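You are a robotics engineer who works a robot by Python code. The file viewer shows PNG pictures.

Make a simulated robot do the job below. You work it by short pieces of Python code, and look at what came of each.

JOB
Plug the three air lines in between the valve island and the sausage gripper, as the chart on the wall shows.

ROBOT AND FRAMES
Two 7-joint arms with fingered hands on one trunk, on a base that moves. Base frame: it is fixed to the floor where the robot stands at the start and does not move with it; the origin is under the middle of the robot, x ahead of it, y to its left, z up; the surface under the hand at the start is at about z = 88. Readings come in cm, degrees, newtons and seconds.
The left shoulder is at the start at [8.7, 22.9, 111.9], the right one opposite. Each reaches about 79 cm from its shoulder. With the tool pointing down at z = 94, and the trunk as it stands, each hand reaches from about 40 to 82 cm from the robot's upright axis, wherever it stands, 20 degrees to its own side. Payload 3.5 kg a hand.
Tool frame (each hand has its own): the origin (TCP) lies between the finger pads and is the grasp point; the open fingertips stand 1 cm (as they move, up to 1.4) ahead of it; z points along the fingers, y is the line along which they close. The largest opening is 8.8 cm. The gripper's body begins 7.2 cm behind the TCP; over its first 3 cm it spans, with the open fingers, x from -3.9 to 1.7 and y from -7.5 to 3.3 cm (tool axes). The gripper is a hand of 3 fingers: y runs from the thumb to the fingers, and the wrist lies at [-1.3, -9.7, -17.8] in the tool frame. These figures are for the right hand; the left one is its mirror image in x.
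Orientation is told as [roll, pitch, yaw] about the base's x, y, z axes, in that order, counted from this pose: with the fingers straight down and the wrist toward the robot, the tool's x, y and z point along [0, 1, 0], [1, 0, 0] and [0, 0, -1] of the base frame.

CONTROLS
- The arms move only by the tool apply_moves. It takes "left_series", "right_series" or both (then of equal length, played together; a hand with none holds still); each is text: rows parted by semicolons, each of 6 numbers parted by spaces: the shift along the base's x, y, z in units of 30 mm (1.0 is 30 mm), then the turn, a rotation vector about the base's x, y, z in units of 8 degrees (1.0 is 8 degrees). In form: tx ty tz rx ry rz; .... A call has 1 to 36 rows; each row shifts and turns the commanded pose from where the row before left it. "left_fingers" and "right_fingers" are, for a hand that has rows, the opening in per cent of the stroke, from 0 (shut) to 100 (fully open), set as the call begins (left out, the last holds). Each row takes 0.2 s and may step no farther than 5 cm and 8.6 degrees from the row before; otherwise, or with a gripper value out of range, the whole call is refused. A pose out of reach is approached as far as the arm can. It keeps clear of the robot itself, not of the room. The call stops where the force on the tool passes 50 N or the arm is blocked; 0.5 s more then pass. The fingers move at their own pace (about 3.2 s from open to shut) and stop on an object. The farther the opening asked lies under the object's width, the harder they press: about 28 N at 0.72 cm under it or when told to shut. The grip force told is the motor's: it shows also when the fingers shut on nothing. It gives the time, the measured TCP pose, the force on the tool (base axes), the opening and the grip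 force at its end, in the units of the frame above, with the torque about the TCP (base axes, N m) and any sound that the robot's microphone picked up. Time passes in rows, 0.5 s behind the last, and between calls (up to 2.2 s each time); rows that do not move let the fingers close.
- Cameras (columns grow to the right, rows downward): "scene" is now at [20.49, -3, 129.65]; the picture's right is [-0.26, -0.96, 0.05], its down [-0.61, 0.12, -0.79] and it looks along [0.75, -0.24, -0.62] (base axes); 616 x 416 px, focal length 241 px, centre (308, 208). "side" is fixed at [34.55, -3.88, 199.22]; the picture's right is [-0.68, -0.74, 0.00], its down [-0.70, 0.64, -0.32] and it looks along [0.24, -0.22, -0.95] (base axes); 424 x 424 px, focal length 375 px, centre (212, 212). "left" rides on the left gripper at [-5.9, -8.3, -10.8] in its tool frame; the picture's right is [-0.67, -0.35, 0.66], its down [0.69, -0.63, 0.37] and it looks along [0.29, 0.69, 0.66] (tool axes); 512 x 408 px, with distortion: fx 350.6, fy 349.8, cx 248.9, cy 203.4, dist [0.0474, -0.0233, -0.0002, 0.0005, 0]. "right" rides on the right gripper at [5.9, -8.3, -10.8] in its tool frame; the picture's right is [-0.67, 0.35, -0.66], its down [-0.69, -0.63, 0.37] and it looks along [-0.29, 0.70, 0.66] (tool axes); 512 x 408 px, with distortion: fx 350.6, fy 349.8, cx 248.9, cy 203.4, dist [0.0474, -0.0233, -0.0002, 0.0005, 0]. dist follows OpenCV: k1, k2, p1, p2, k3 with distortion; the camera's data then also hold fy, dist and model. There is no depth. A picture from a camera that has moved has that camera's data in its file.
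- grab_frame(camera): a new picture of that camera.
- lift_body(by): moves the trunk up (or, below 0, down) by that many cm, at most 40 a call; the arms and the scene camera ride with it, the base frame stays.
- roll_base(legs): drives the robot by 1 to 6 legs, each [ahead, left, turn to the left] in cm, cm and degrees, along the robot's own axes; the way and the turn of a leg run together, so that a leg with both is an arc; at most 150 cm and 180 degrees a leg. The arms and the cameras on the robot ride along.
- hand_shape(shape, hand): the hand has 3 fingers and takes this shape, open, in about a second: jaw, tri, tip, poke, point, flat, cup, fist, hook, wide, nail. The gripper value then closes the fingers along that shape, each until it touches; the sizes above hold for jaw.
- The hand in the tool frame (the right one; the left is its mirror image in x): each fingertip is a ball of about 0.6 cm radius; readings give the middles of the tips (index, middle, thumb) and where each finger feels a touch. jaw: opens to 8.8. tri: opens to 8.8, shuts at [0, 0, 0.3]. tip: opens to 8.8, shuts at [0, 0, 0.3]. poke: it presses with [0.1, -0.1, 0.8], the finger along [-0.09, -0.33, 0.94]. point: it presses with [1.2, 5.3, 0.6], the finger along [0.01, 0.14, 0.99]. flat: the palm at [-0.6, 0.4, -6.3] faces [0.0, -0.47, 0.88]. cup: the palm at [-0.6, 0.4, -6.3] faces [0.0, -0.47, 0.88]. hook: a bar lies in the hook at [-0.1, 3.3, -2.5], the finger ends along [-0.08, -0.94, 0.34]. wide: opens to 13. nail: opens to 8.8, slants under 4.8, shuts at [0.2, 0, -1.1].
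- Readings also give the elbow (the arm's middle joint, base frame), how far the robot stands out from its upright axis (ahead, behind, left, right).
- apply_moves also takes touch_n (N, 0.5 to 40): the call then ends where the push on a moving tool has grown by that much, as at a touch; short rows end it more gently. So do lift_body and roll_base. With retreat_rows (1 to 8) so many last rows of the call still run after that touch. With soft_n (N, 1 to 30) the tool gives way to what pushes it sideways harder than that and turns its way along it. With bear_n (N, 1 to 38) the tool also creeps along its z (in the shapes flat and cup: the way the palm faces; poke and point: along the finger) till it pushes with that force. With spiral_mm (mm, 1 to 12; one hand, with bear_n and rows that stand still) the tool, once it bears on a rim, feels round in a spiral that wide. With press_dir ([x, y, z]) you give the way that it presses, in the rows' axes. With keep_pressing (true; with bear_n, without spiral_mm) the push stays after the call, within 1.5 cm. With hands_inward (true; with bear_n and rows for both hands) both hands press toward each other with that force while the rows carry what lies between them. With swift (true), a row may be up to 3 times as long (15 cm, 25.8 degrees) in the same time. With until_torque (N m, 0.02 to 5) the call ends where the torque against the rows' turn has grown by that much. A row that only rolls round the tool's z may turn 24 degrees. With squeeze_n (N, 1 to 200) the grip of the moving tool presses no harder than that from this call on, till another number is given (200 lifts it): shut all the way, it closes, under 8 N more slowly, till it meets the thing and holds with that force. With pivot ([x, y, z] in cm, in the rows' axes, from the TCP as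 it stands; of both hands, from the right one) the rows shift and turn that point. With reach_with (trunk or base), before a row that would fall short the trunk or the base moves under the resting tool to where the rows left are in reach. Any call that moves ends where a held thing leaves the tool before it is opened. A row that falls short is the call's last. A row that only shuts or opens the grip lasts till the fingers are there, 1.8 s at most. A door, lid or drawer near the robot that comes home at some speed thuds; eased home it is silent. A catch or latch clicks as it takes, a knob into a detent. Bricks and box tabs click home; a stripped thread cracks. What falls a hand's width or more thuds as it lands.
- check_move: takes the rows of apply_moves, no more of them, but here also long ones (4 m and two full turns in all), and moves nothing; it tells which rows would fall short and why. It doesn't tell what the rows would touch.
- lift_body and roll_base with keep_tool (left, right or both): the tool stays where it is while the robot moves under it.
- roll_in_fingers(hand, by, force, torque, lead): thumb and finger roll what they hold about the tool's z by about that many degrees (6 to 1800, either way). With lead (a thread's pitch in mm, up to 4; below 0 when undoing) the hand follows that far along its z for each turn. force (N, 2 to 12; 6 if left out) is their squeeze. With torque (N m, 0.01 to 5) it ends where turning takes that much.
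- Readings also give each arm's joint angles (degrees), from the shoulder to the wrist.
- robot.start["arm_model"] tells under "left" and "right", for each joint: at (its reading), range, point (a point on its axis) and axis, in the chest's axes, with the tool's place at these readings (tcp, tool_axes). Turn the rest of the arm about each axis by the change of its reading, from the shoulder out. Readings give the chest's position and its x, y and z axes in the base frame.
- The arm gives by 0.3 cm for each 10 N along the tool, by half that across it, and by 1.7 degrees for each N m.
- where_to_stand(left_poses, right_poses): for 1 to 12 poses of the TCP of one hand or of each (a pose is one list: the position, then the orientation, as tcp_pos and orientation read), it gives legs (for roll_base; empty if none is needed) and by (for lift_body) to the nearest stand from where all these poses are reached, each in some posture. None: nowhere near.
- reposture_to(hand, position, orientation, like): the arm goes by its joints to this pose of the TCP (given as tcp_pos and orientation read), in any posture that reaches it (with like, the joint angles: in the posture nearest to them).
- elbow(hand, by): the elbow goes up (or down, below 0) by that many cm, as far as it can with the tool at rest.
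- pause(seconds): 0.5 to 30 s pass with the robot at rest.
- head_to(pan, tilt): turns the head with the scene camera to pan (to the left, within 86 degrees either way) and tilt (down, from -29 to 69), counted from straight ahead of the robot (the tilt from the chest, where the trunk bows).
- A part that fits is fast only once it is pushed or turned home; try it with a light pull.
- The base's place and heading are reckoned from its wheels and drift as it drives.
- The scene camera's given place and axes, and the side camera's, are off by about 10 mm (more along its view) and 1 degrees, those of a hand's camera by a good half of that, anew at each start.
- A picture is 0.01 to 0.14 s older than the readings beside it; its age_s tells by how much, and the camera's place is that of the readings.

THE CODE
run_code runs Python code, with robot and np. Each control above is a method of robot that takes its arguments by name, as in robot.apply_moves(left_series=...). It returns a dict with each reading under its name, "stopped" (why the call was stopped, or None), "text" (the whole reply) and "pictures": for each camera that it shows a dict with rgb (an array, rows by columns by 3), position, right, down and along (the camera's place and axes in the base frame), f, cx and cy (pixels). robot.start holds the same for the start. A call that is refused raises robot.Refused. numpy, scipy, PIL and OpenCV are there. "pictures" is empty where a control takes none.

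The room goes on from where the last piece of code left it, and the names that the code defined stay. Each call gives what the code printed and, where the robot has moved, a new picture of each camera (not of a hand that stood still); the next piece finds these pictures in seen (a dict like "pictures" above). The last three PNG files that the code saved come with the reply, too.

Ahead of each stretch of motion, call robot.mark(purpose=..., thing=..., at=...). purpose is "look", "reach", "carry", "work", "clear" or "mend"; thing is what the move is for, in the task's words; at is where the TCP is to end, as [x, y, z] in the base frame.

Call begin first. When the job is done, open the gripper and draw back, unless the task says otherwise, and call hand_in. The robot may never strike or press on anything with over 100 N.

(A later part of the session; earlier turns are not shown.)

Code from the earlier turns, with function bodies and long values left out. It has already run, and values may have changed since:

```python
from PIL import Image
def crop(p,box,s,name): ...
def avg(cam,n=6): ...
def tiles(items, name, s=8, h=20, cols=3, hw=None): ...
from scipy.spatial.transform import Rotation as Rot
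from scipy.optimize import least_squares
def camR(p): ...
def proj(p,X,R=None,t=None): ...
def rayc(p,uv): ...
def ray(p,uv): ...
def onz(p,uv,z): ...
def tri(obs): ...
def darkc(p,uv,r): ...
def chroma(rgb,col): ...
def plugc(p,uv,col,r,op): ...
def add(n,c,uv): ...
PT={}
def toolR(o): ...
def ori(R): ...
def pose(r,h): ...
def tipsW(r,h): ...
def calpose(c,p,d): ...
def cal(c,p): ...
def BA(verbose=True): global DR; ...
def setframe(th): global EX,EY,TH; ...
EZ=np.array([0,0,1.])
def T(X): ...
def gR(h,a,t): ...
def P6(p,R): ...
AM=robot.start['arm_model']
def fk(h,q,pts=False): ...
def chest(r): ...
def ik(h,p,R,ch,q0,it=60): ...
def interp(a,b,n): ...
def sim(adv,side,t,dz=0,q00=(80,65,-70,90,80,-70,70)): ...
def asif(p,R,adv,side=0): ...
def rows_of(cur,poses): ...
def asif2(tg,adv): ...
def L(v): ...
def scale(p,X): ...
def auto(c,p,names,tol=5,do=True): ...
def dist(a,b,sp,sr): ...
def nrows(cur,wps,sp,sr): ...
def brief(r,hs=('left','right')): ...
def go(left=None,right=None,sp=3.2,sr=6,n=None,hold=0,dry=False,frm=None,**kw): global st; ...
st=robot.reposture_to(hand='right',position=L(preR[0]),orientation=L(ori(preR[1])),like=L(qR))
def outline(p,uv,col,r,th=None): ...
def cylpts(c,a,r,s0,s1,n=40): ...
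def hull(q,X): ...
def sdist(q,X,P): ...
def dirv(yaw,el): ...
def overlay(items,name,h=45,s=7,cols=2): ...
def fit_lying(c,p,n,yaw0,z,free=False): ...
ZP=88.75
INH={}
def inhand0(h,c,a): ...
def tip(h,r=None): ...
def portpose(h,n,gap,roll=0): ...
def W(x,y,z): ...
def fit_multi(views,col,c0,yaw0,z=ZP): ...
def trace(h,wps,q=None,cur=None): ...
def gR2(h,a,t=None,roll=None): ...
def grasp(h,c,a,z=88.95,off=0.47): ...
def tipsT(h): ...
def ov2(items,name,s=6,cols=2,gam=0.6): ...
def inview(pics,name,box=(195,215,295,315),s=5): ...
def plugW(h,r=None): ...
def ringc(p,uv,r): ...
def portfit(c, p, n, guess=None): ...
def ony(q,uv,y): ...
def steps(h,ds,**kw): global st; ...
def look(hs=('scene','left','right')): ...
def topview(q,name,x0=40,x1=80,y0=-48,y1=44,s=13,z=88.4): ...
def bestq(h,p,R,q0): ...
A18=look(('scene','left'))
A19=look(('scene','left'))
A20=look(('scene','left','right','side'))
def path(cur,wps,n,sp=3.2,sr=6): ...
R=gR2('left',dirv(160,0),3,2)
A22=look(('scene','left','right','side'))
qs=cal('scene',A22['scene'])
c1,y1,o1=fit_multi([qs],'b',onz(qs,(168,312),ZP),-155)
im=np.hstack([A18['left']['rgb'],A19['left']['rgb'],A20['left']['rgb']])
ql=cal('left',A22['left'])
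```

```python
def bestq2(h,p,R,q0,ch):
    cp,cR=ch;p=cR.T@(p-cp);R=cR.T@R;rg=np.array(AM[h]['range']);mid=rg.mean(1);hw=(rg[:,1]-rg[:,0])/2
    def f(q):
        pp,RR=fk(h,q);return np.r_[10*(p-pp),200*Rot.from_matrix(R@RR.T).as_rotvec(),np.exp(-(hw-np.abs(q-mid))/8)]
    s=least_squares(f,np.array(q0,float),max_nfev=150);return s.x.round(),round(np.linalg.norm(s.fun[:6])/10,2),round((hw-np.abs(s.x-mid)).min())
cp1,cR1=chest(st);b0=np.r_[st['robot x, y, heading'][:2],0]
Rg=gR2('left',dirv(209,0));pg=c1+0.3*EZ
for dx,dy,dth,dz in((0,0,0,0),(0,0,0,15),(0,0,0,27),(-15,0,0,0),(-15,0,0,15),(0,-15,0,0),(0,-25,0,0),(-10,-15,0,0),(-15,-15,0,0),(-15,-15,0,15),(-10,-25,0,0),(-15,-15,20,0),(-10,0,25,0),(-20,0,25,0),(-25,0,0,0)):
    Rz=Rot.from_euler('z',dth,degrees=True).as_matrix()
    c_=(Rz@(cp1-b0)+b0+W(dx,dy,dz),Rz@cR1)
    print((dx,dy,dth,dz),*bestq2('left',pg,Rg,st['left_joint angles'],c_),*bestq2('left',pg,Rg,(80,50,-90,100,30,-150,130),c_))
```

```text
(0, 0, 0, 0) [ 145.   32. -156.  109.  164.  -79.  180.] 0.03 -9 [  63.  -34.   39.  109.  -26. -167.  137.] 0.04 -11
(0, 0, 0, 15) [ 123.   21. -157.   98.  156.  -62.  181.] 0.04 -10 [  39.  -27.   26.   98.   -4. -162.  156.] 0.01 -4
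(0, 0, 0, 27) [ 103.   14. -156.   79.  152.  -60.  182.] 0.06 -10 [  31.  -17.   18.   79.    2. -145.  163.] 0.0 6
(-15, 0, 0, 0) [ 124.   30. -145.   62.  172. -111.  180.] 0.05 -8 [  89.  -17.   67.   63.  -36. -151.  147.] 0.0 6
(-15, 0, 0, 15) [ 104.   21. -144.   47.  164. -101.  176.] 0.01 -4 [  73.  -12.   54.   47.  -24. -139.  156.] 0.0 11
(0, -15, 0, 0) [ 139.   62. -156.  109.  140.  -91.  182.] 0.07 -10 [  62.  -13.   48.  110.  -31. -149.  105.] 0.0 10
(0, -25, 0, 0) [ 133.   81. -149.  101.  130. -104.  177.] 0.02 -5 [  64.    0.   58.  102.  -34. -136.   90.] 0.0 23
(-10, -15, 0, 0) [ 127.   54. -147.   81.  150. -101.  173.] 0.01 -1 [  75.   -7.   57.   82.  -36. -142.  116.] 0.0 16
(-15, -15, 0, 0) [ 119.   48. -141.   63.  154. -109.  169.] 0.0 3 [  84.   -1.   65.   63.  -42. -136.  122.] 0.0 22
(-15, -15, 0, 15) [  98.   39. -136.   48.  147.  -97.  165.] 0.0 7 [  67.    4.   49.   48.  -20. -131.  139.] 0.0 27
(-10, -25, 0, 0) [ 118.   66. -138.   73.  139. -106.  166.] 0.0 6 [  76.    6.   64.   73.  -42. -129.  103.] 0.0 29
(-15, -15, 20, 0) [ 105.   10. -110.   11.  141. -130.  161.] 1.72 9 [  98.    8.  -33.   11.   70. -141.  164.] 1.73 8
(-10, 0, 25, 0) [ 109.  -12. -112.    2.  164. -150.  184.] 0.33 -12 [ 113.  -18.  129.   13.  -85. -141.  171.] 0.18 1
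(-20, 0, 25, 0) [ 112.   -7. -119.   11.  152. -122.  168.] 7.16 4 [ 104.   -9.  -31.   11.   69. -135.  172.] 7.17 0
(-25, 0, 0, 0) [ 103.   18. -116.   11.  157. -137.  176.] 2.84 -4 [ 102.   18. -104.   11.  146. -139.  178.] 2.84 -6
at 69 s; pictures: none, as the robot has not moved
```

```python
for t in (7,):
  for yaw in (185,180,175,170,165,160,155):
    R=gR2('left',dirv(yaw,0),t);pos=W(47.0,24.8,89.1)
    c=robot.check_move(left_series=rows_of(pose(st,'left'),path(pose(st,'left'),[(pos+2.6*EZ,R),(pos,R)],10)))['text'].split('\n')[0]
    print(t,yaw,c[:120])
    if 'every' in c: break
YW=yaw-3;R=gR2('left',dirv(YW,0),7);p,R_=pose(st,'left')
robot.mark(purpose='mend',thing='blue air line, valve end',at=L(pos))
go(left=[(p+W(-.3,0,1.6),R_),(pos+2.8*EZ,R)],n=8,left_fingers=48)
A23=look(('scene','left'));st23=st
topview(cal('left',A23['left']),'c.png',40,56,16,34,40,z=88.75);topview(cal('scene',A23['scene']),'b.png',40,56,16,34,40,z=88.75);tipsT('left')
```

```text
7 185 left hand would fall short: row 3, 4, 6, 9 (row 3: joint 3, 7 at its end (1 is at the shoulder); short by 0.8 cm and 3.0
7 180 left hand would fall short: row 4, 6, 9 (row 4: joint 3, 7 at its end (1 is at the shoulder); short by 1.2 cm and 3.0 de
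7 175 left hand would fall short: row 4, 6, 9 (row 4: joint 3, 7 at its end (1 is at the shoulder); short by 0.7 cm and 2.0 de
7 170 left hand would fall short: row 6, 9 (row 6: joint 3, 7 at its end (1 is at the shoulder); short by 0.6 cm and 1.0 degre
7 165 left hand would fall short: row 9 (row 9: joint 3, 7 at its end (1 is at the shoulder); short by 1.3 cm and 0.0 degrees;
7 160 left hand would fall short: row 10 (row 10: joint 3, 7 at its end (1 is at the shoulder); short by 0.8 cm and 1.0 degree
7 155 every row is in reach
t 70.9 stopped None
left T [46.91 24.88 91.82] [7.0, -1.8, 47.6] F [0.29 0.07 0.7 ] w 4.2 g 0.0 [[-0.5, 2.68, 0.29], [0.87, 2.71, 0.25], [0.03, -2.76, 0.15]] q [147.2, 50.8, -140.6, 131.8, 115.7, -84.5, 172.8]
   left joints allow a turn about the tool's z of : [180.0, -10.0]
tips [[48.59, 27.03, 91.56], [47.4, 27.7, 91.76], [45.56, 22.48, 91.59]]
touch []
at 71 s; pictures: scene, left, side, c.png, b.png
```

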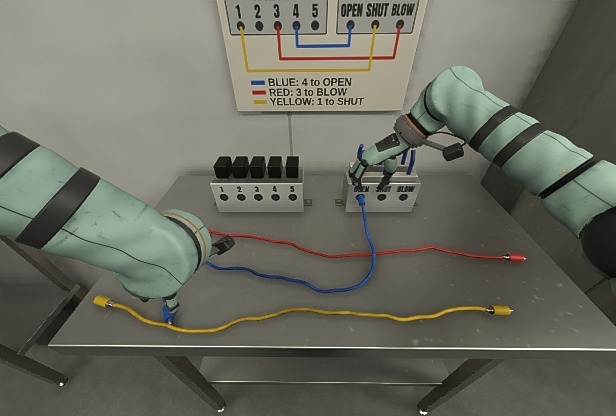

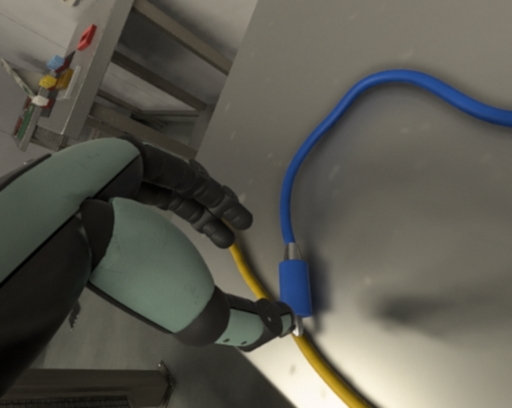

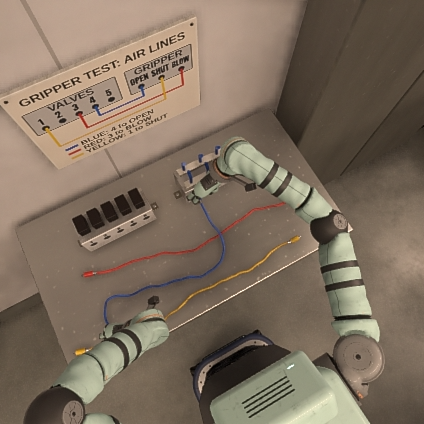

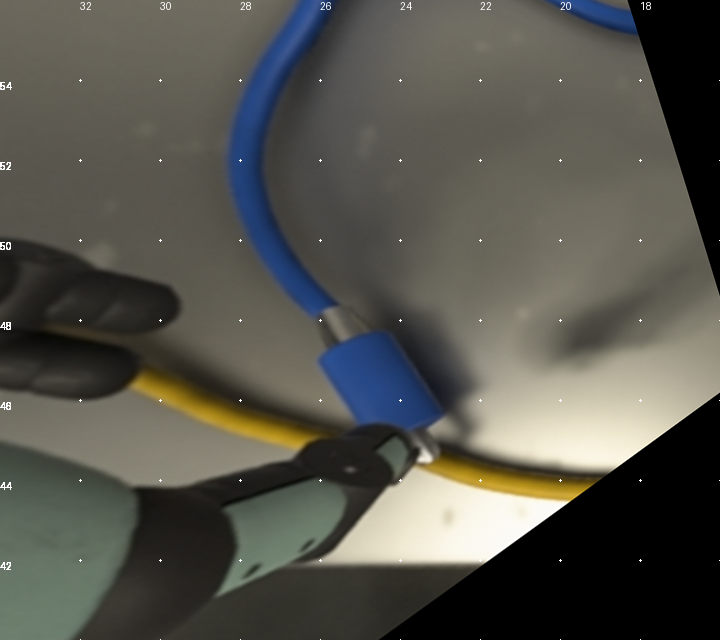

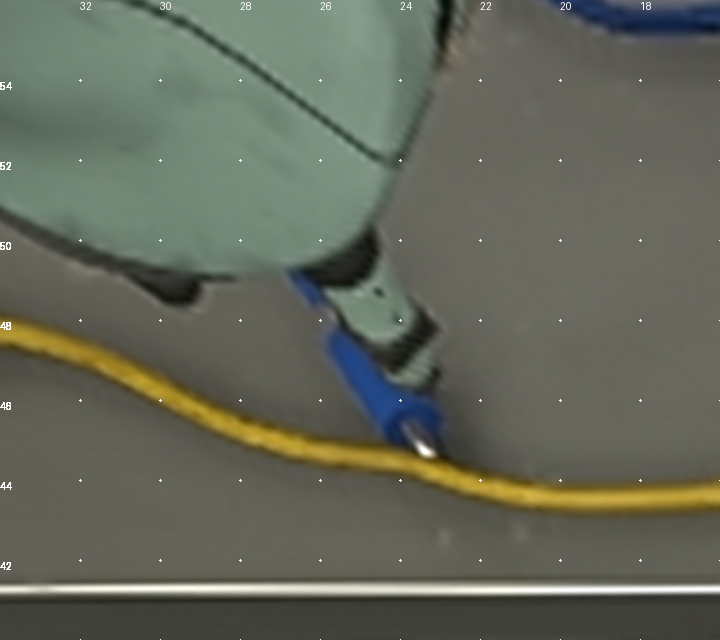

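```python
PT['bL2']=W(46.5,24.5,ZP);f=fit_lying('left',A23['left'],'bL2',211,ZP);c1=f[1]
for t in (3,7):
  for yaw in (195,188,181,174):
    R=gR2('left',dirv(yaw,0),t);pos=np.r_[(c1-0.35*f[2])[:2],89.1]
    for n in (10,16):
        c=robot.check_move(left_series=rows_of(pose(st,'left'),path(pose(st,'left'),[(pos+2.4*EZ,R),(pos,R)],n,sp=1,sr=5)))['text'].split('\n')[0]
        print(t,yaw,n,c[:135])
    print(bestq2('left',pos,R,st['left_joint angles'],chest(st)))
```

```text
bL2 [46.3  24.43 88.75] [213.51   0.74   2.52] 173 0.28876495067283997
3 195 10 left hand would fall short: row 2, 3, 4, 5, 6, 7, 8, 9, 10 (row 2: joint 3, 7 at its end (1 is at the shoulder); short by 0.2 cm and 5.
3 195 16 left hand would fall short: row 3, 14 (row 3: joint 3, 7 at its end (1 is at the shoulder); short by 0.2 cm and 5.0 degrees; another po
(array([ 149.,   30., -155.,  116.,  150.,  -70.,  179.]), np.float64(0.03), -8)
3 188 10 left hand would fall short: row 2, 3, 4, 9 (row 2: joint 3, 7 at its end (1 is at the shoulder); short by 0.2 cm and 3.0 degrees; anoth
3 188 16 left hand would fall short: row 13 (row 13: joint 3, 7 at its end (1 is at the shoulder); short by 0.6 cm and 1.0 degrees; another post
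(array([ 149.,   30., -154.,  119.,  143.,  -68.,  178.]), np.float64(0.02), -7)
3 181 10 left hand would fall short: row 3, 7, 9 (row 3: joint 3, 7 at its end (1 is at the shoulder); short by 0.3 cm and 3.0 degrees; another 
3 181 16 left hand would fall short: row 15 (row 15: joint 3, 7 at its end (1 is at the shoulder); short by 0.8 cm and 1.0 degrees; another post
(array([ 150.,   31., -153.,  122.,  137.,  -67.,  177.]), np.float64(0.02), -6)
3 174 10 left hand would fall short: row 3, 6, 9 (row 3: joint 3, 7 at its end (1 is at the shoulder); short by 0.3 cm and 5.0 degrees; another 
3 174 16 left hand would fall short: row 4, 13 (row 4: joint 3, 7 at its end (1 is at the shoulder); short by 0.2 cm and 3.0 degrees; another po
(array([ 150.,   32., -153.,  125.,  129.,  -65.,  177.]), np.float64(0.02), -6)
7 195 10 left hand would fall short: row 3, 4, 5, 6, 7, 8, 9, 10 (row 3: joint 3, 7 at its end (1 is at the shoulder); short by 0.2 cm and 9.0 d
7 195 16 left hand would fall short: row 4 (row 4: joint 3, 7 at its end (1 is at the shoulder); short by 0.2 cm and 5.0 degrees; another postur
(array([ 146.,   33., -153.,  114.,  152.,  -75.,  177.]), np.float64(0.02), -6)
7 188 10 left hand would fall short: row 3, 4, 9 (row 3: joint 3, 7 at its end (1 is at the shoulder); short by 0.2 cm and 7.0 degrees; another 
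7 188 16 left hand would fall short: row 6, 8, 15 (row 6: joint 3, 7 at its end (1 is at the shoulder); short by 0.3 cm and 4.0 degrees; another
(array([ 147.,   33., -152.,  116.,  146.,  -74.,  176.]), np.float64(0.01), -5)
7 181 10 left hand would fall short: row 3, 9 (row 3: joint 3, 7 at its end (1 is at the shoulder); short by 0.2 cm and 3.0 degrees; another pos
7 181 16 left hand would fall short: row 5, 14 (row 5: joint 3, 7 at its end (1 is at the shoulder); short by 0.2 cm and 4.0 degrees; another po
(array([ 147.,   34., -151.,  119.,  140.,  -73.,  175.]), np.float64(0.01), -4)
7 174 10 left hand would fall short: row 4, 7, 9 (row 4: joint 3, 7 at its end (1 is at the shoulder); short by 0.2 cm and 4.0 degrees; another 
7 174 16 left hand would fall short: row 14 (row 14: joint 3, 7 at its end (1 is at the shoulder); short by 0.7 cm and 1.0 degrees; another post
(array([ 148.,   35., -150.,  122.,  133.,  -72.,  174.]), np.float64(0.01), -3)
at 71 s; pictures: scene, side
```

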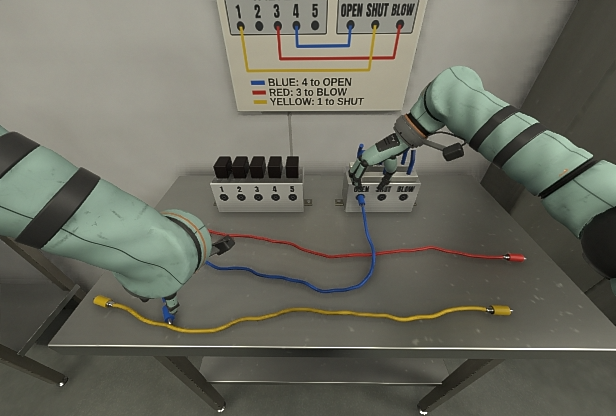

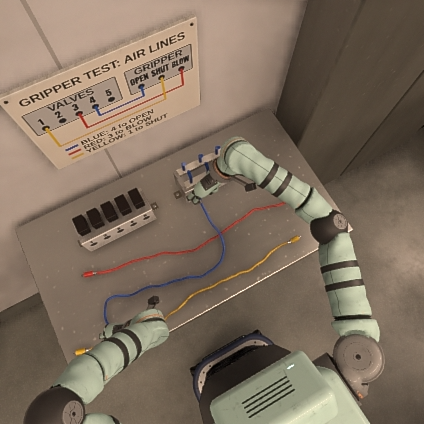

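```python
def go(left=None,right=None,sp=3.2,sr=6,n=None,hold=0,dry=False,anyway=False,**kw):
    global st
    H={h:w for h,w in(('left',left),('right',right)) if w is not None}
    cur={h:pose(st,h) for h in H}
    n=n or int(np.ceil(max(nrows(cur[h],w,sp,sr) for h,w in H.items())+1.0))
    ser={}
    for h,w in H.items():
        ps=path(cur[h],w,n,sp,sr); ser[h+'_series']=rows_of(cur[h],ps+[ps[-1]]*hold)
    c=robot.check_move(**ser)['text']
    if dry or ('every row is in reach' not in c and not anyway): print('NOT MOVED',n,c); return None
    st=robot.apply_moves(**ser,**kw); brief(st,H); return st
c1=W(46.4,24.47,ZP);a1=dirv(212,0);R=gR2('left',dirv(188,0),7);pos=np.r_[(c1-0.35*a1+0.1*R[:,1])[:2],89.1];print(T(pos))
go(left=[(pos+1.9*EZ,R)],n=11,anyway=True,left_fingers=42);tipsT('left');print(ori(R))
A24=look(('scene','left'));st24=st
f=fit_lying('left',A24['left'],'bL2',211,ZP);overlay([f],'a.png',h=60,s=5,cols=1)
```

```text
[46.68 24.75 89.1 ]
t 72.5 stopped None
left T [47.1  24.62 91.59] [7.5, -1.8, 65.1] F [ 0.22 -0.46 -0.1 ] w 3.76 g 0.1 [[-0.53, 2.4, 0.31], [0.89, 2.4, 0.3], [-0.05, -2.42, 0.25]] q [149.6, 41.4, -146.7, 123.6, 131.5, -78.6, 173.2]
   left hand out of reach, approached as far as the arm can : row 7 (row 7: joint 3, 7 at its end (1 is at the shoulder); short by 0.3 cm and 4.0 degrees)
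   left joints allow a turn about the tool's z of : [110.0, 0.0]
tips [[48.02, 26.9, 91.29], [46.64, 27.16, 91.48], [46.66, 22.25, 91.26]]
touch []
[ 7.   -2.   83.84]
bL2 [46.3  24.48 88.75] [211.21   0.74   2.52] 153 0.4567728836225837
at 72 s; pictures: scene, left, side, a.png
```

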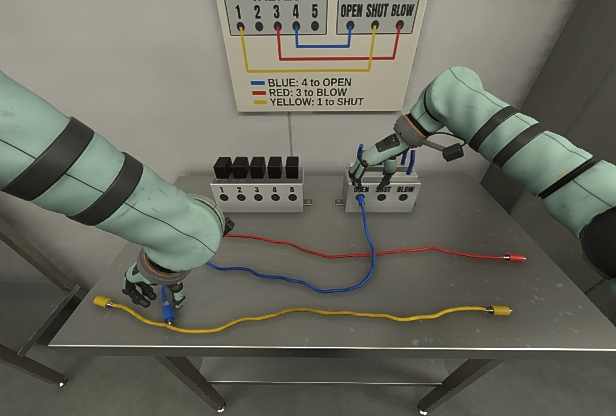

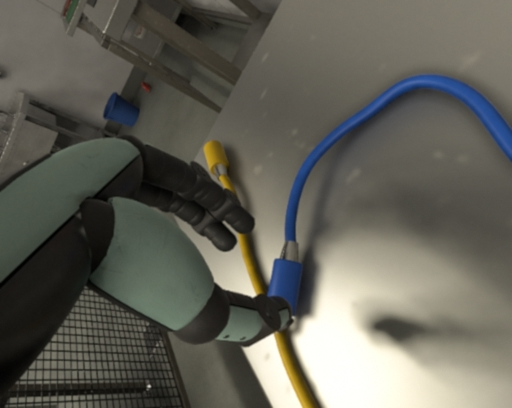

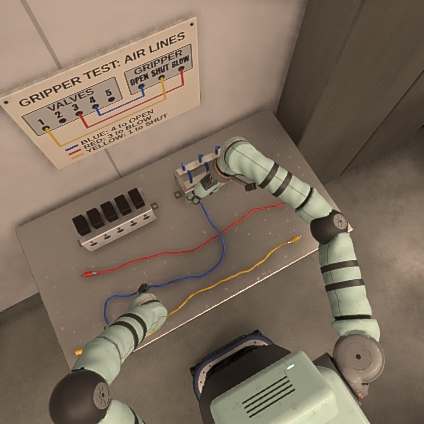

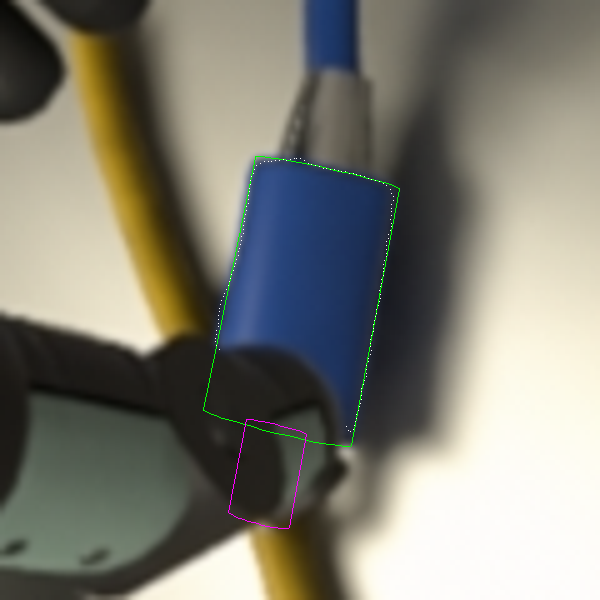

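```python
print(st['chest position'],st['trunk travel left (down, up)'])
c1=W(46.33,24.47,ZP);ok=None
for yaw in (186,182,178,174,170,166):
    for t in (7,10):
        for n in (6,9,12):
            R=gR2('left',dirv(yaw,0),t);pos=np.r_[(c1-0.35*a1+0.1*R[:,1])[:2],89.1]
            c=robot.check_move(left_series=rows_of(pose(st,'left'),path(pose(st,'left'),[(pos,R)],n)))['text'].split('\n')[0]
            print(yaw,t,n,c[22:110] if 'every' not in c else 'OK')
            if 'every' in c and ok is None: ok=(pos,R,n,yaw,t)
print(ok[2:])
```

```text
[8.95, -1.91, 109.09] [-17.2, 28.2]
186 7 6 hort: row 2, 3, 4, 5 (row 2: joint 3, 7 at its end (1 is at the shoulder); short by 0.7 
186 7 9 hort: row 2, 4, 6, 8 (row 2: joint 3, 7 at its end (1 is at the shoulder); short by 0.4 
186 7 12 hort: row 3, 5, 7, 9 (row 3: joint 3, 7 at its end (1 is at the shoulder); short by 0.4 
186 10 6 hort: row 2, 4, 6 (row 2: joint 3, 7 at its end (1 is at the shoulder); short by 0.6 cm 
186 10 9 hort: row 3, 6, 8 (row 3: joint 3, 7 at its end (1 is at the shoulder); short by 0.5 cm 
186 10 12 hort: row 4, 7, 10 (row 4: joint 3, 7 at its end (1 is at the shoulder); short by 0.4 cm
182 7 6 hort: row 2, 3, 4, 6 (row 2: joint 3, 7 at its end (1 is at the shoulder); short by 0.6 
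182 7 9 hort: row 2, 4, 6, 8 (row 2: joint 3, 7 at its end (1 is at the shoulder); short by 0.4 
182 7 12 hort: row 3, 6, 8, 11 (row 3: joint 3, 7 at its end (1 is at the shoulder); short by 0.4
182 10 6 hort: row 3, 5 (row 3: joint 3, 7 at its end (1 is at the shoulder); short by 0.7 cm and
182 10 9 hort: row 3, 6 (row 3: joint 3, 7 at its end (1 is at the shoulder); short by 0.5 cm and
182 10 12 hort: row 5, 9 (row 5: joint 3, 7 at its end (1 is at the shoulder); short by 0.4 cm and
178 7 6 hort: row 2, 4, 6 (row 2: joint 3, 7 at its end (1 is at the shoulder); short by 0.6 cm 
178 7 9 hort: row 3, 5, 7 (row 3: joint 3, 7 at its end (1 is at the shoulder); short by 0.5 cm 
178 7 12 hort: row 3, 6, 9 (row 3: joint 3, 7 at its end (1 is at the shoulder); short by 0.4 cm 
178 10 6 hort: row 3 (row 3: joint 3, 7 at its end (1 is at the shoulder); short by 0.7 cm and 2.
178 10 9 hort: row 5 (row 5: joint 3, 7 at its end (1 is at the shoulder); short by 0.5 cm and 1.
178 10 12 hort: row 6 (row 6: joint 3, 7 at its end (1 is at the shoulder); short by 0.4 cm and 1.
174 7 6 hort: row 2, 4 (row 2: joint 3, 7 at its end (1 is at the shoulder); short by 0.5 cm and
174 7 9 hort: row 3, 6, 9 (row 3: joint 3, 7 at its end (1 is at the shoulder); short by 0.5 cm 
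174 7 12 hort: row 4, 8 (row 4: joint 3, 7 at its end (1 is at the shoulder); short by 0.4 cm and
174 10 6 hort: row 6 (row 6: joint 3, 7 at its end (1 is at the shoulder); short by 0.4 cm and 1.
174 10 9 hort: row 8 (row 8: joint 3, 7 at its end (1 is at the shoulder); short by 0.5 cm and 1.
174 10 12 hort: row 11 (row 11: joint 3, 7 at its end (1 is at the shoulder); short by 0.4 cm and 
170 7 6 hort: row 3, 6 (row 3: joint 3, 7 at its end (1 is at the shoulder); short by 0.7 cm and
170 7 9 hort: row 4, 8 (row 4: joint 3, 7 at its end (1 is at the shoulder); short by 0.5 cm and
170 7 12 hort: row 5, 9 (row 5: joint 3, 7 at its end (1 is at the shoulder); short by 0.4 cm and
170 10 6 OK
170 10 9 OK
170 10 12 OK
166 7 6 hort: row 3 (row 3: joint 3, 7 at its end (1 is at the shoulder); short by 0.7 cm and 1.
166 7 9 hort: row 5 (row 5: joint 3, 7 at its end (1 is at the shoulder); short by 0.5 cm and 1.
166 7 12 hort: row 7 (row 7: joint 3, 7 at its end (1 is at the shoulder); short by 0.4 cm and 1.
166 10 6 OK
166 10 9 OK
166 10 12 OK
(6, 170, 10)
at 72 s; pictures: scene, side
```

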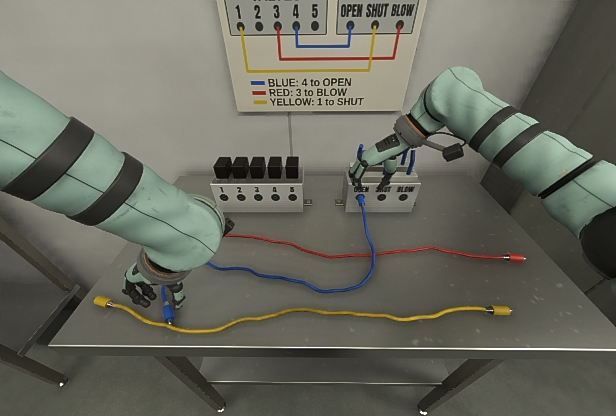

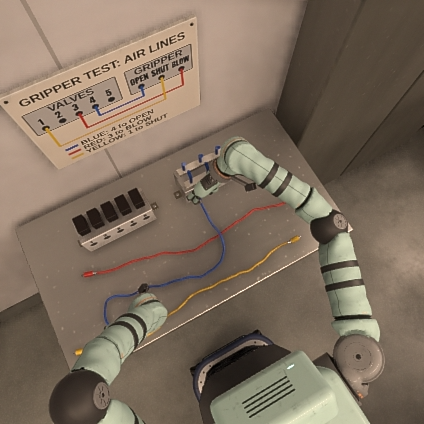

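```python
pos,R=ok[:2];print(T(pos))
go(left=[(pos,R)],n=6);tipsT('left')
A25=look(('scene','left'));st25=st
ov2([(cal('left',A25['left']),c1,a1,tipsW(st,'left'),75),(cal('scene',A25['scene']),c1,a1,tipsW(st,'left'),30)],'a.png')
```

```text
[46.64 24.75 89.1 ]
t 74.5 stopped None
left T [46.68 24.67 89.1 ] [10.3, -1.3, 65.9] F [ 0.95 -0.9   4.5 ] w 3.76 g 0.1 [[-0.53, 2.4, 0.31], [0.89, 2.4, 0.3], [-0.05, -2.42, 0.25]] q [145.2, 39.6, -146.6, 122.0, 131.6, -77.4, 172.8]
   left_touch : [None, None, [-0.45, -2.82, 0.97]]
   left joints allow a turn about the tool's z of : [110.0, 0.0]
tips [[47.56, 26.96, 88.75], [46.18, 27.2, 89.02], [46.27, 22.29, 88.79]]
touch [None, None, [46.47, 21.87, 88.0]]
at 75 s; pictures: scene, left, side, a.png
```

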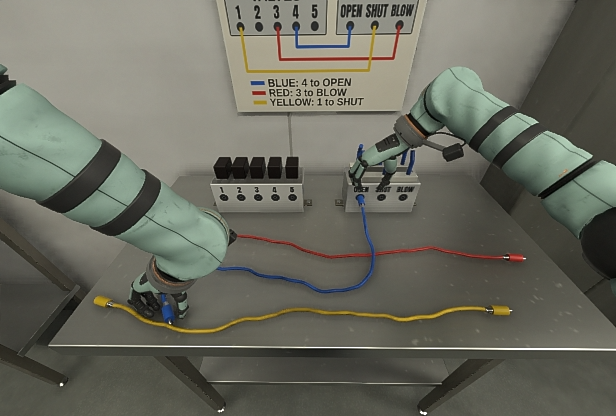

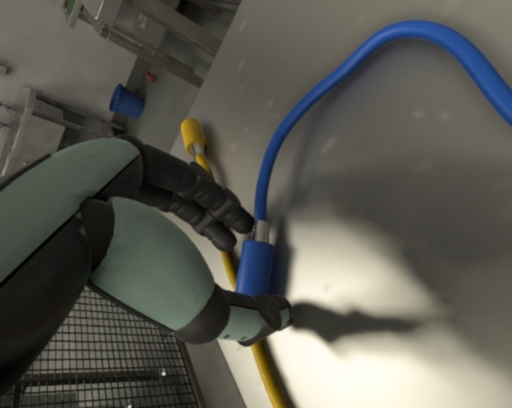

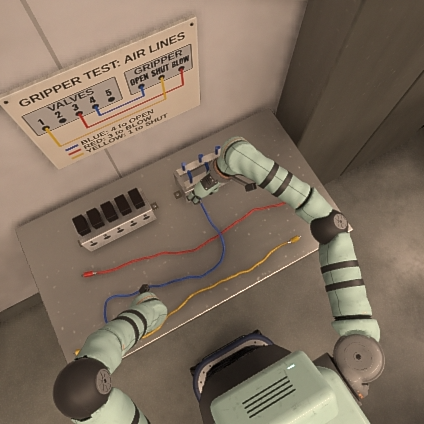

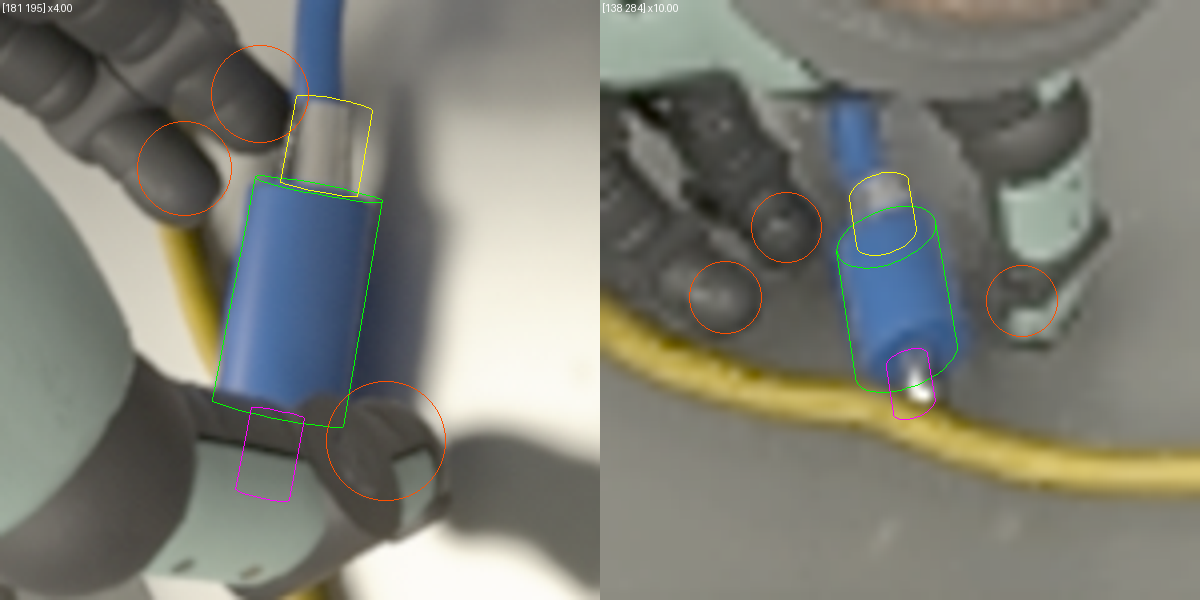

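```python
steps('left',[(0,0,.04)]+[(0,0,0)]*6,left_fingers=0,squeeze_n=10);tipsT('left')
A26=look(('scene','left'));st26=st
INH['left']=(np.array([0.45,-0.15,0.42]),np.array([0.985,0,0.174]))
c,a=plugW('left')
ov2([(cal('left',A26['left']),c,a,tipsW(st,'left'),60),(cal('scene',A26['scene']),c,a,tipsW(st,'left'),30)],'a.png')
```

```text
t 77.5 stopped None
left T [46.62 24.89 89.04] [10.4, -1.4, 66.1] F [0.82 0.83 1.4 ] w 1.1 g 7.0 [[-0.43, 1.17, 0.27], [0.91, 0.59, 0.34], [0.05, -1.54, 0.19]] q [145.3, 39.6, -146.7, 122.0, 131.7, -77.5, 172.8]
   left_mean force : [0.15, 0.32, 1.52]
   left_touch : [[-0.51, 0.76, 0.38], [0.73, 0.23, 0.38], [0.25, -1.05, 0.28]]
   right_mean force : [-0.1, 0.0, 0.24]
   left joints allow a turn about the tool's z of : [110.0, 0.0]
tips [[47.18, 25.99, 88.73], [45.77, 25.64, 88.88], [46.27, 23.39, 88.82]]
touch [[47.17, 25.58, 88.59], [45.88, 25.26, 88.8], [46.15, 23.91, 88.78]]
at 78 s; pictures: scene, left, side, a.png
```

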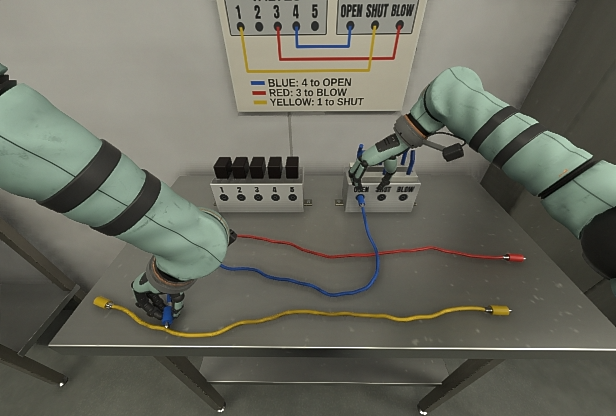

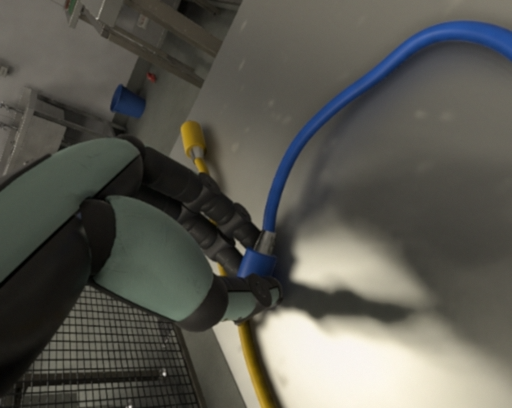

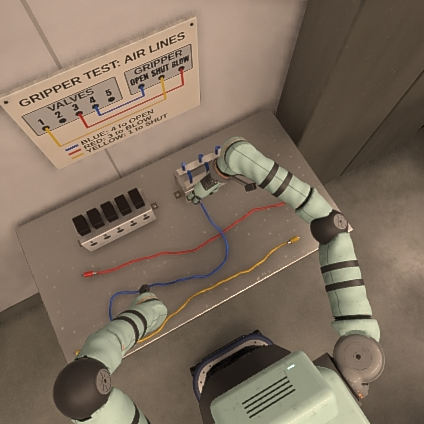

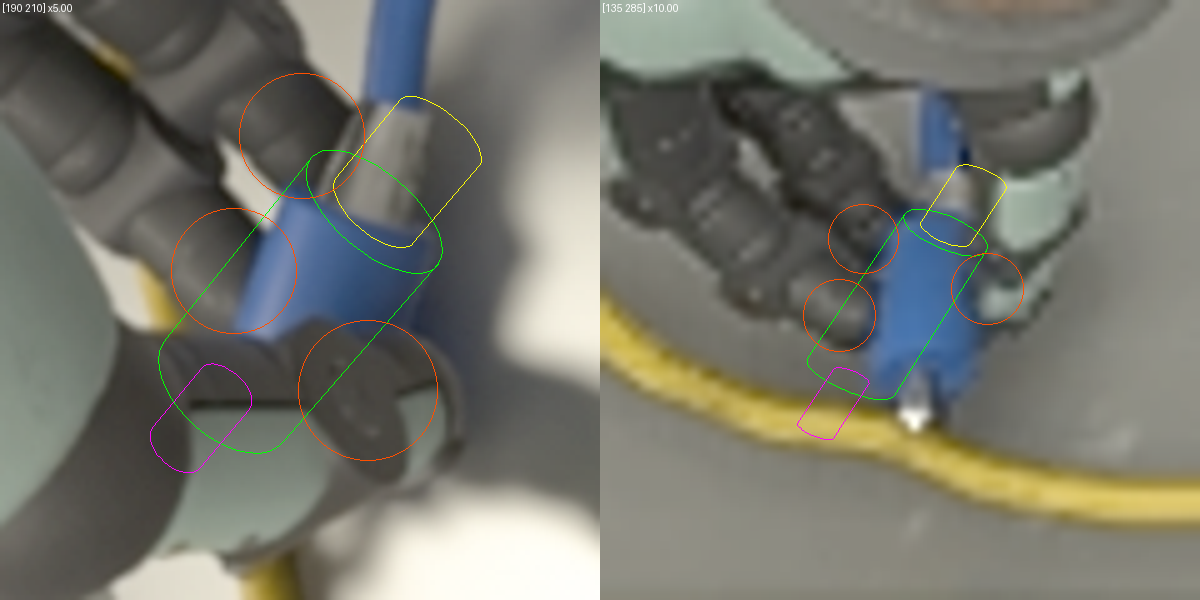

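```python
wp=[(W(47.6,25.4,90.3),gR2('left',dirv(160,0),10)),(W(52,30.5,90.8),gR2('left',dirv(112,0),10)),(W(56.5,33.8,90.2),gR2('left',dirv(68,0),10,1.4)),(W(57,34.1,89.15),gR2('left',dirv(62,0),10,1.4))]
robot.mark(purpose='mend',thing='blue air line, valve end',at=L(wp[-1][0]))
go(left=wp,sp=1.5,sr=7,squeeze_n=11);tipsT('left')
A27=look(('scene','left'));st27=st
inview([A26['left'],A27['left']],'a.png',box=(205,215,305,315));topview(cal('scene',A27['scene']),'b.png')
```

```text
t 82.1 stopped None
left T [56.95 34.05 89.33] [9.5, -1.9, -42.2] F [0.51 0.03 0.2 ] w 1.18 g 7.8 [[-0.43, 1.17, 0.27], [0.92, 0.54, 0.24], [0.05, -1.54, 0.19]] q [116.5, 96.5, -121.7, 119.0, 75.5, -32.7, 38.0]
   left_touch : [[-0.4, 0.83, 0.28], [0.68, 0.37, 0.3], [0.21, -1.1, 0.31]]
   left joints allow a turn about the tool's z of : [0.0, 0.0]
tips [[57.81, 33.16, 89.03], [57.87, 34.63, 89.26], [55.63, 34.84, 89.1]]
touch [[57.53, 33.35, 89.02], [57.62, 34.51, 89.16], [56.11, 34.79, 89.02]]
at 82 s; pictures: scene, left, side, a.png, b.png
```

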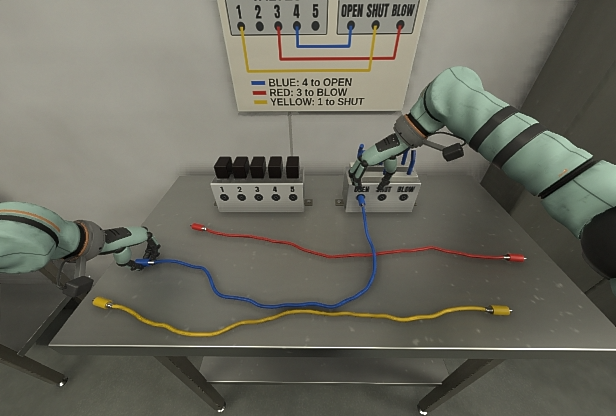

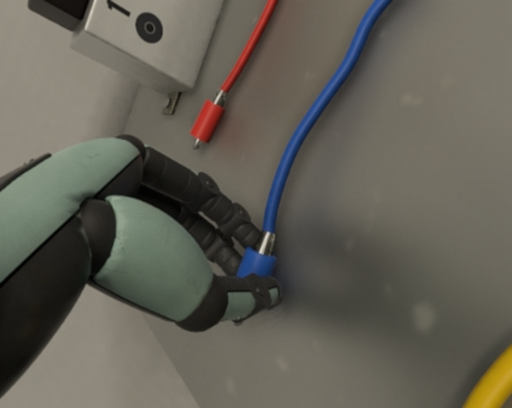

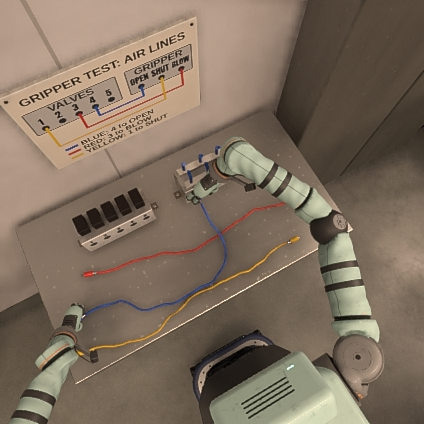

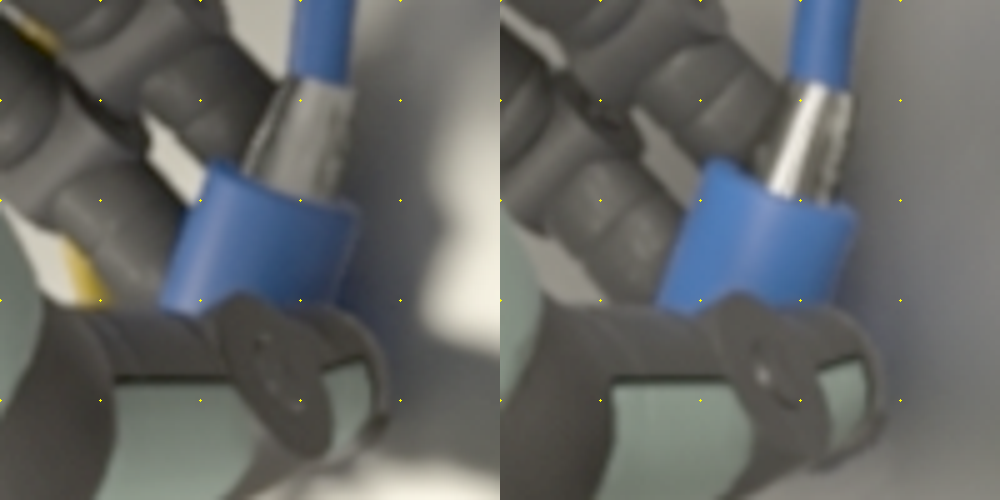

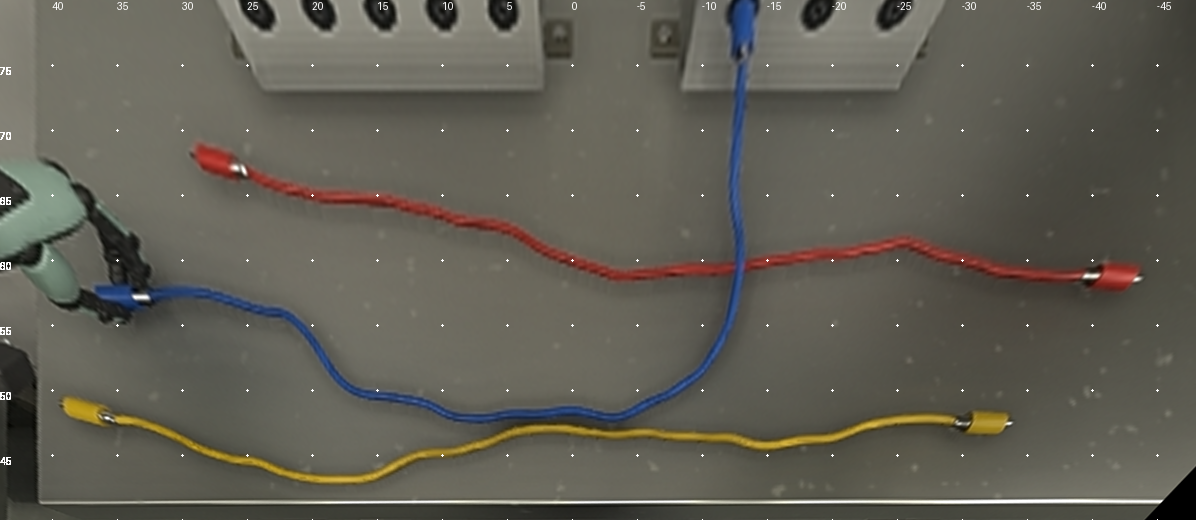

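```python
a1=dirv(86,0);c1=W(56.85,34.6,ZP)
p,R=pose(st,'left');g=grasp('left',c1,a1,z=89.05,off=0.38)
robot.mark(purpose='mend',thing='blue air line, valve end',at=L(g[0]))
r=go(left=[(p-0.2*EZ,R),g],sp=.15,sr=6,n=7,left_fingers=26);tipsT('left');print(T(g[0]))
A28=look(('scene','left'));st28=st
PT['bL2']=c1;f=fit_lying('left',A28['left'],'bL2',86,ZP)
ov2([(f[0],f[1],f[2],tipsW(st,'left'),60),(cal('scene',A28['scene']),f[1],f[2],tipsW(st,'left'),25)],'a.png')
```

```text
t 84.0 stopped None
left T [57.07 34.32 88.92] [7.2, -1.8, -18.2] F [0.1  0.44 2.4 ] w 2.26 g 0.0 [[-0.55, 1.56, 0.21], [0.93, 1.08, 0.35], [0.09, -2.19, 0.16]] q [113.7, 93.4, -117.1, 122.7, 65.5, -52.4, 80.5]
   left_touch : [None, None, [-0.19, -2.49, 1.03]]
   left joints allow a turn about the tool's z of : [20.0, -70.0]
tips [[58.6, 33.69, 88.69], [58.22, 35.2, 88.72], [54.9, 34.58, 88.7]]
touch [None, None, [54.61, 34.43, 87.8]]
[56.92 34.21 89.05]
bL2 [56.43 34.33 88.75] [102.62   0.74   2.52] 132 0.44742758842083963
at 84 s; pictures: scene, left, side, a.png
```

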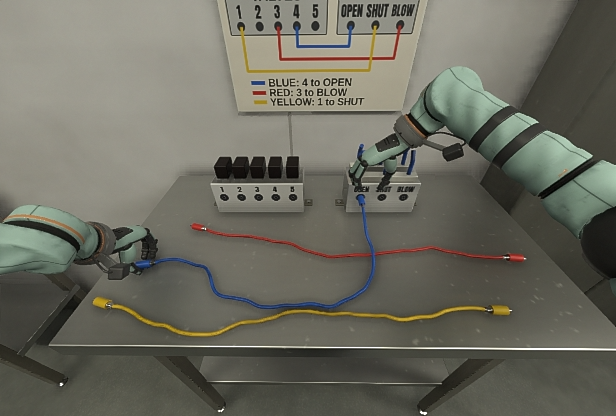

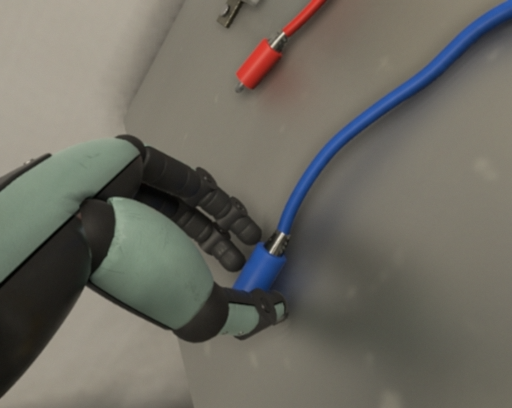

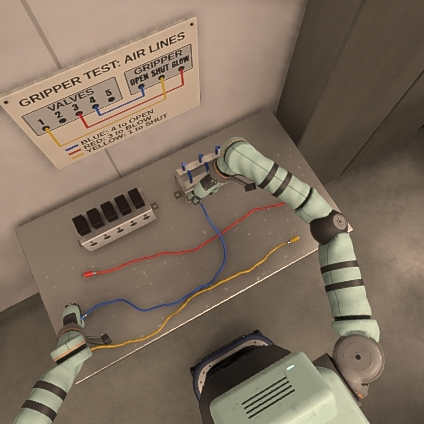

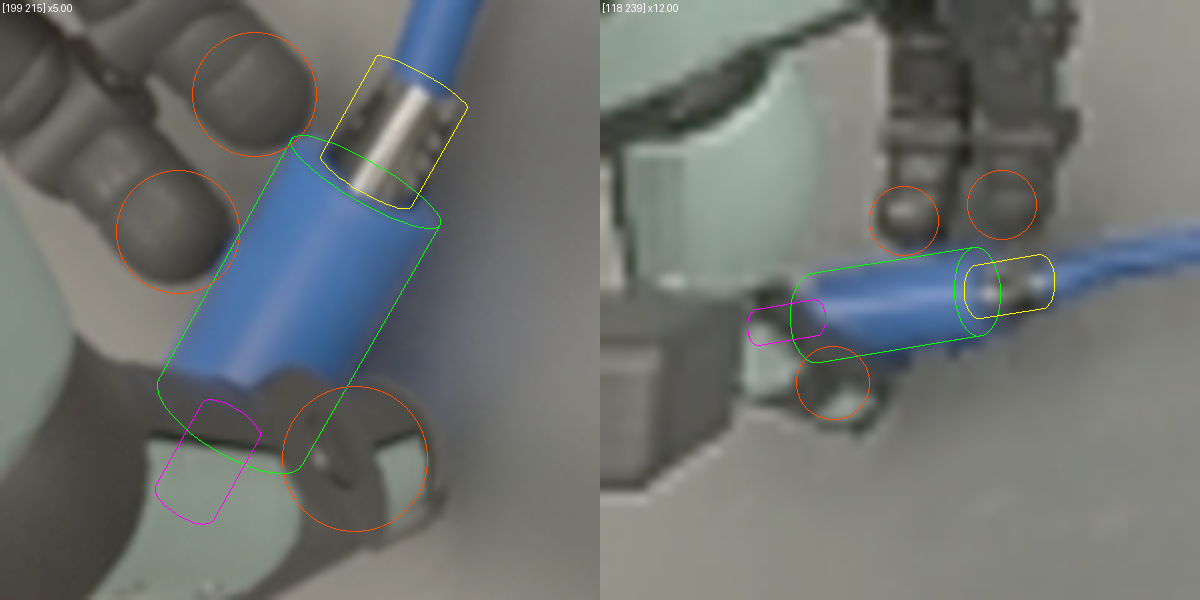

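```python
a1=dirv(103,0);c1=W(56.42,34.42,ZP)
g=grasp('left',c1,a1,z=89.0,off=0.38)
r=go(left=[g],n=4,left_fingers=38);tipsT('left');print(T(g[0]))
A29=look(('scene','left'));st29=st
PT['bL2']=c1;f=fit_lying('left',A29['left'],'bL2',103,ZP)
ov2([(f[0],f[1],f[2],tipsW(st,'left'),60),(cal('scene',A29['scene']),f[1],f[2],tipsW(st,'left'),25)],'a.png')
p,R=pose(st,'left');print(R.T@(f[1]-p),R.T@f[2])
```

```text
t 85.3 stopped None
left T [56.43 33.83 89.12] [6.9, -1.7, -1.1] F [-0.1  -0.02  2.  ] w 3.72 g 0.0 [[-0.49, 2.31, 0.29], [1.04, 2.15, 0.33], [-0.09, -2.84, 0.35]] q [116.2, 88.7, -118.4, 124.8, 69.4, -69.1, 105.8]
   left_touch : [None, None, [-0.44, -3.17, 1.04]]
   left joints allow a turn about the tool's z of : [40.0, -70.0]
tips [[58.79, 33.92, 88.84], [58.28, 35.37, 88.98], [53.68, 33.15, 88.68]]
touch [None, None, [53.44, 32.82, 87.94]]
[56.6  34.07 89.  ]
bL2 [56.25 34.25 88.75] [98.64  0.74  2.52] 164 0.532012061341686
[ 0.4  -0.09  0.42] [0.99 0.08 0.12]
at 85 s; pictures: scene, left, side, a.png
```

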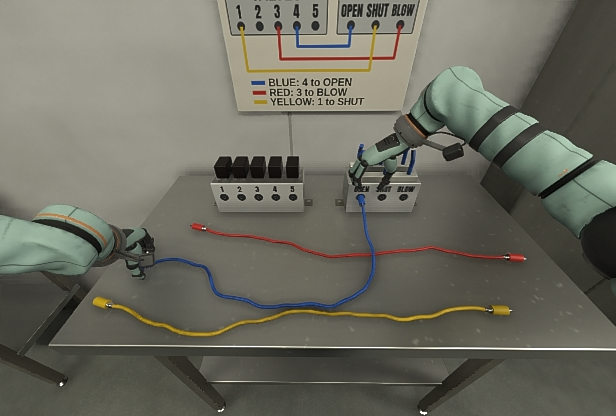

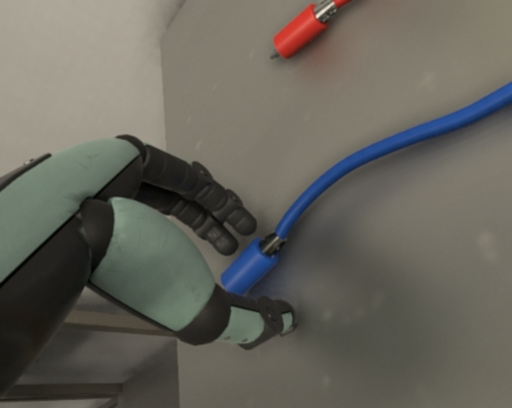

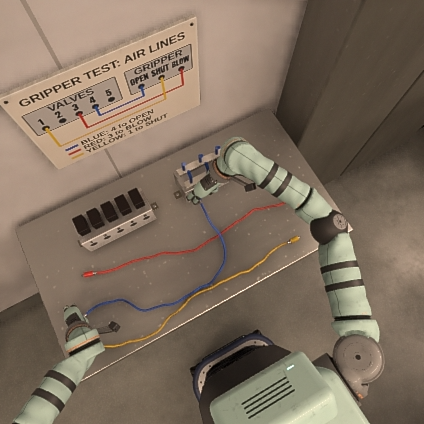

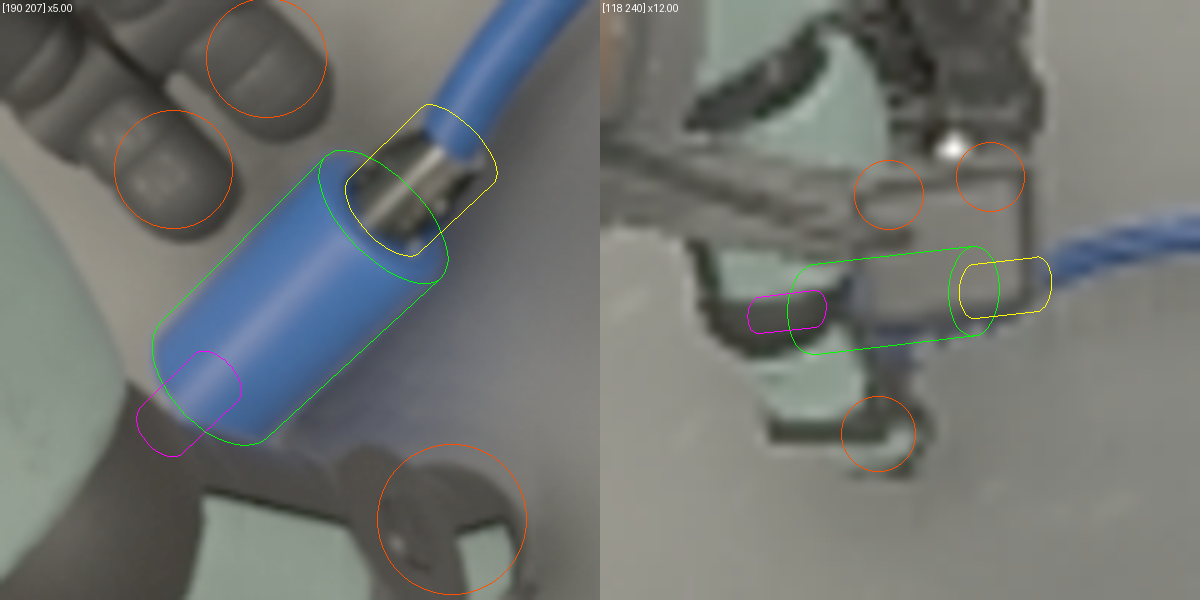

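```python
steps('left',[(.12,.05,0)]+[(0,0,0)]*6,left_fingers=0,squeeze_n=12);tipsT('left')
A30=look(('scene','left'));st30=st
INH['left']=(np.array([0.4,-0.2,0.4]),np.array([0.992,0,0.122]))
c,a=plugW('left')
ov2([(cal('left',A30['left']),c,a,[],50)],'a.png')
pl=portpose('left','v4',2.0)
wl=[(W(56.8,33.3,91.2),gR2('left',dirv(98,0))),(W(61,25,94.5),gR2('left',dirv(62,0))),(W(66,13,94.8),gR2('left',dirv(18,0))),pl]
go(left=wl,sp=2.6,sr=7,dry=True)
```

```text
t 86.9 stopped None
left T [56.65 33.93 88.95] [7.0, -1.7, -1.1] F [-0.8  -1.34  3.8 ] w 0.71 g 11.5 [[-0.58, 0.71, 0.3], [0.9, 0.68, 0.29], [0.1, -1.49, 0.31]] q [116.0, 88.4, -118.3, 124.3, 69.4, -68.8, 105.4]
   left_mean force : [-1.48, -0.24, 4.95]
   left_touch : [[-0.62, 0.41, 0.3], [0.85, 0.35, 0.44], [0.04, -1.26, 0.58]]
   right_mean force : [0.31, -0.18, 0.09]
   left joints allow a turn about the tool's z of : [40.0, -70.0]
tips [[57.47, 33.57, 88.6], [57.11, 34.99, 88.79], [55.18, 33.73, 88.61]]
touch [[57.19, 33.46, 88.59], [56.8, 34.89, 88.63], [55.41, 33.76, 88.34]]
NOT MOVED 16 every row is in reach
left fingertips at the last pose, as now bent (base frame): [[68.0, -8.8, 93.0], [69.4, -9.2, 93.2], [69.2, -6.9, 93.1]]
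at 87 s; pictures: scene, left, side, a.png
```

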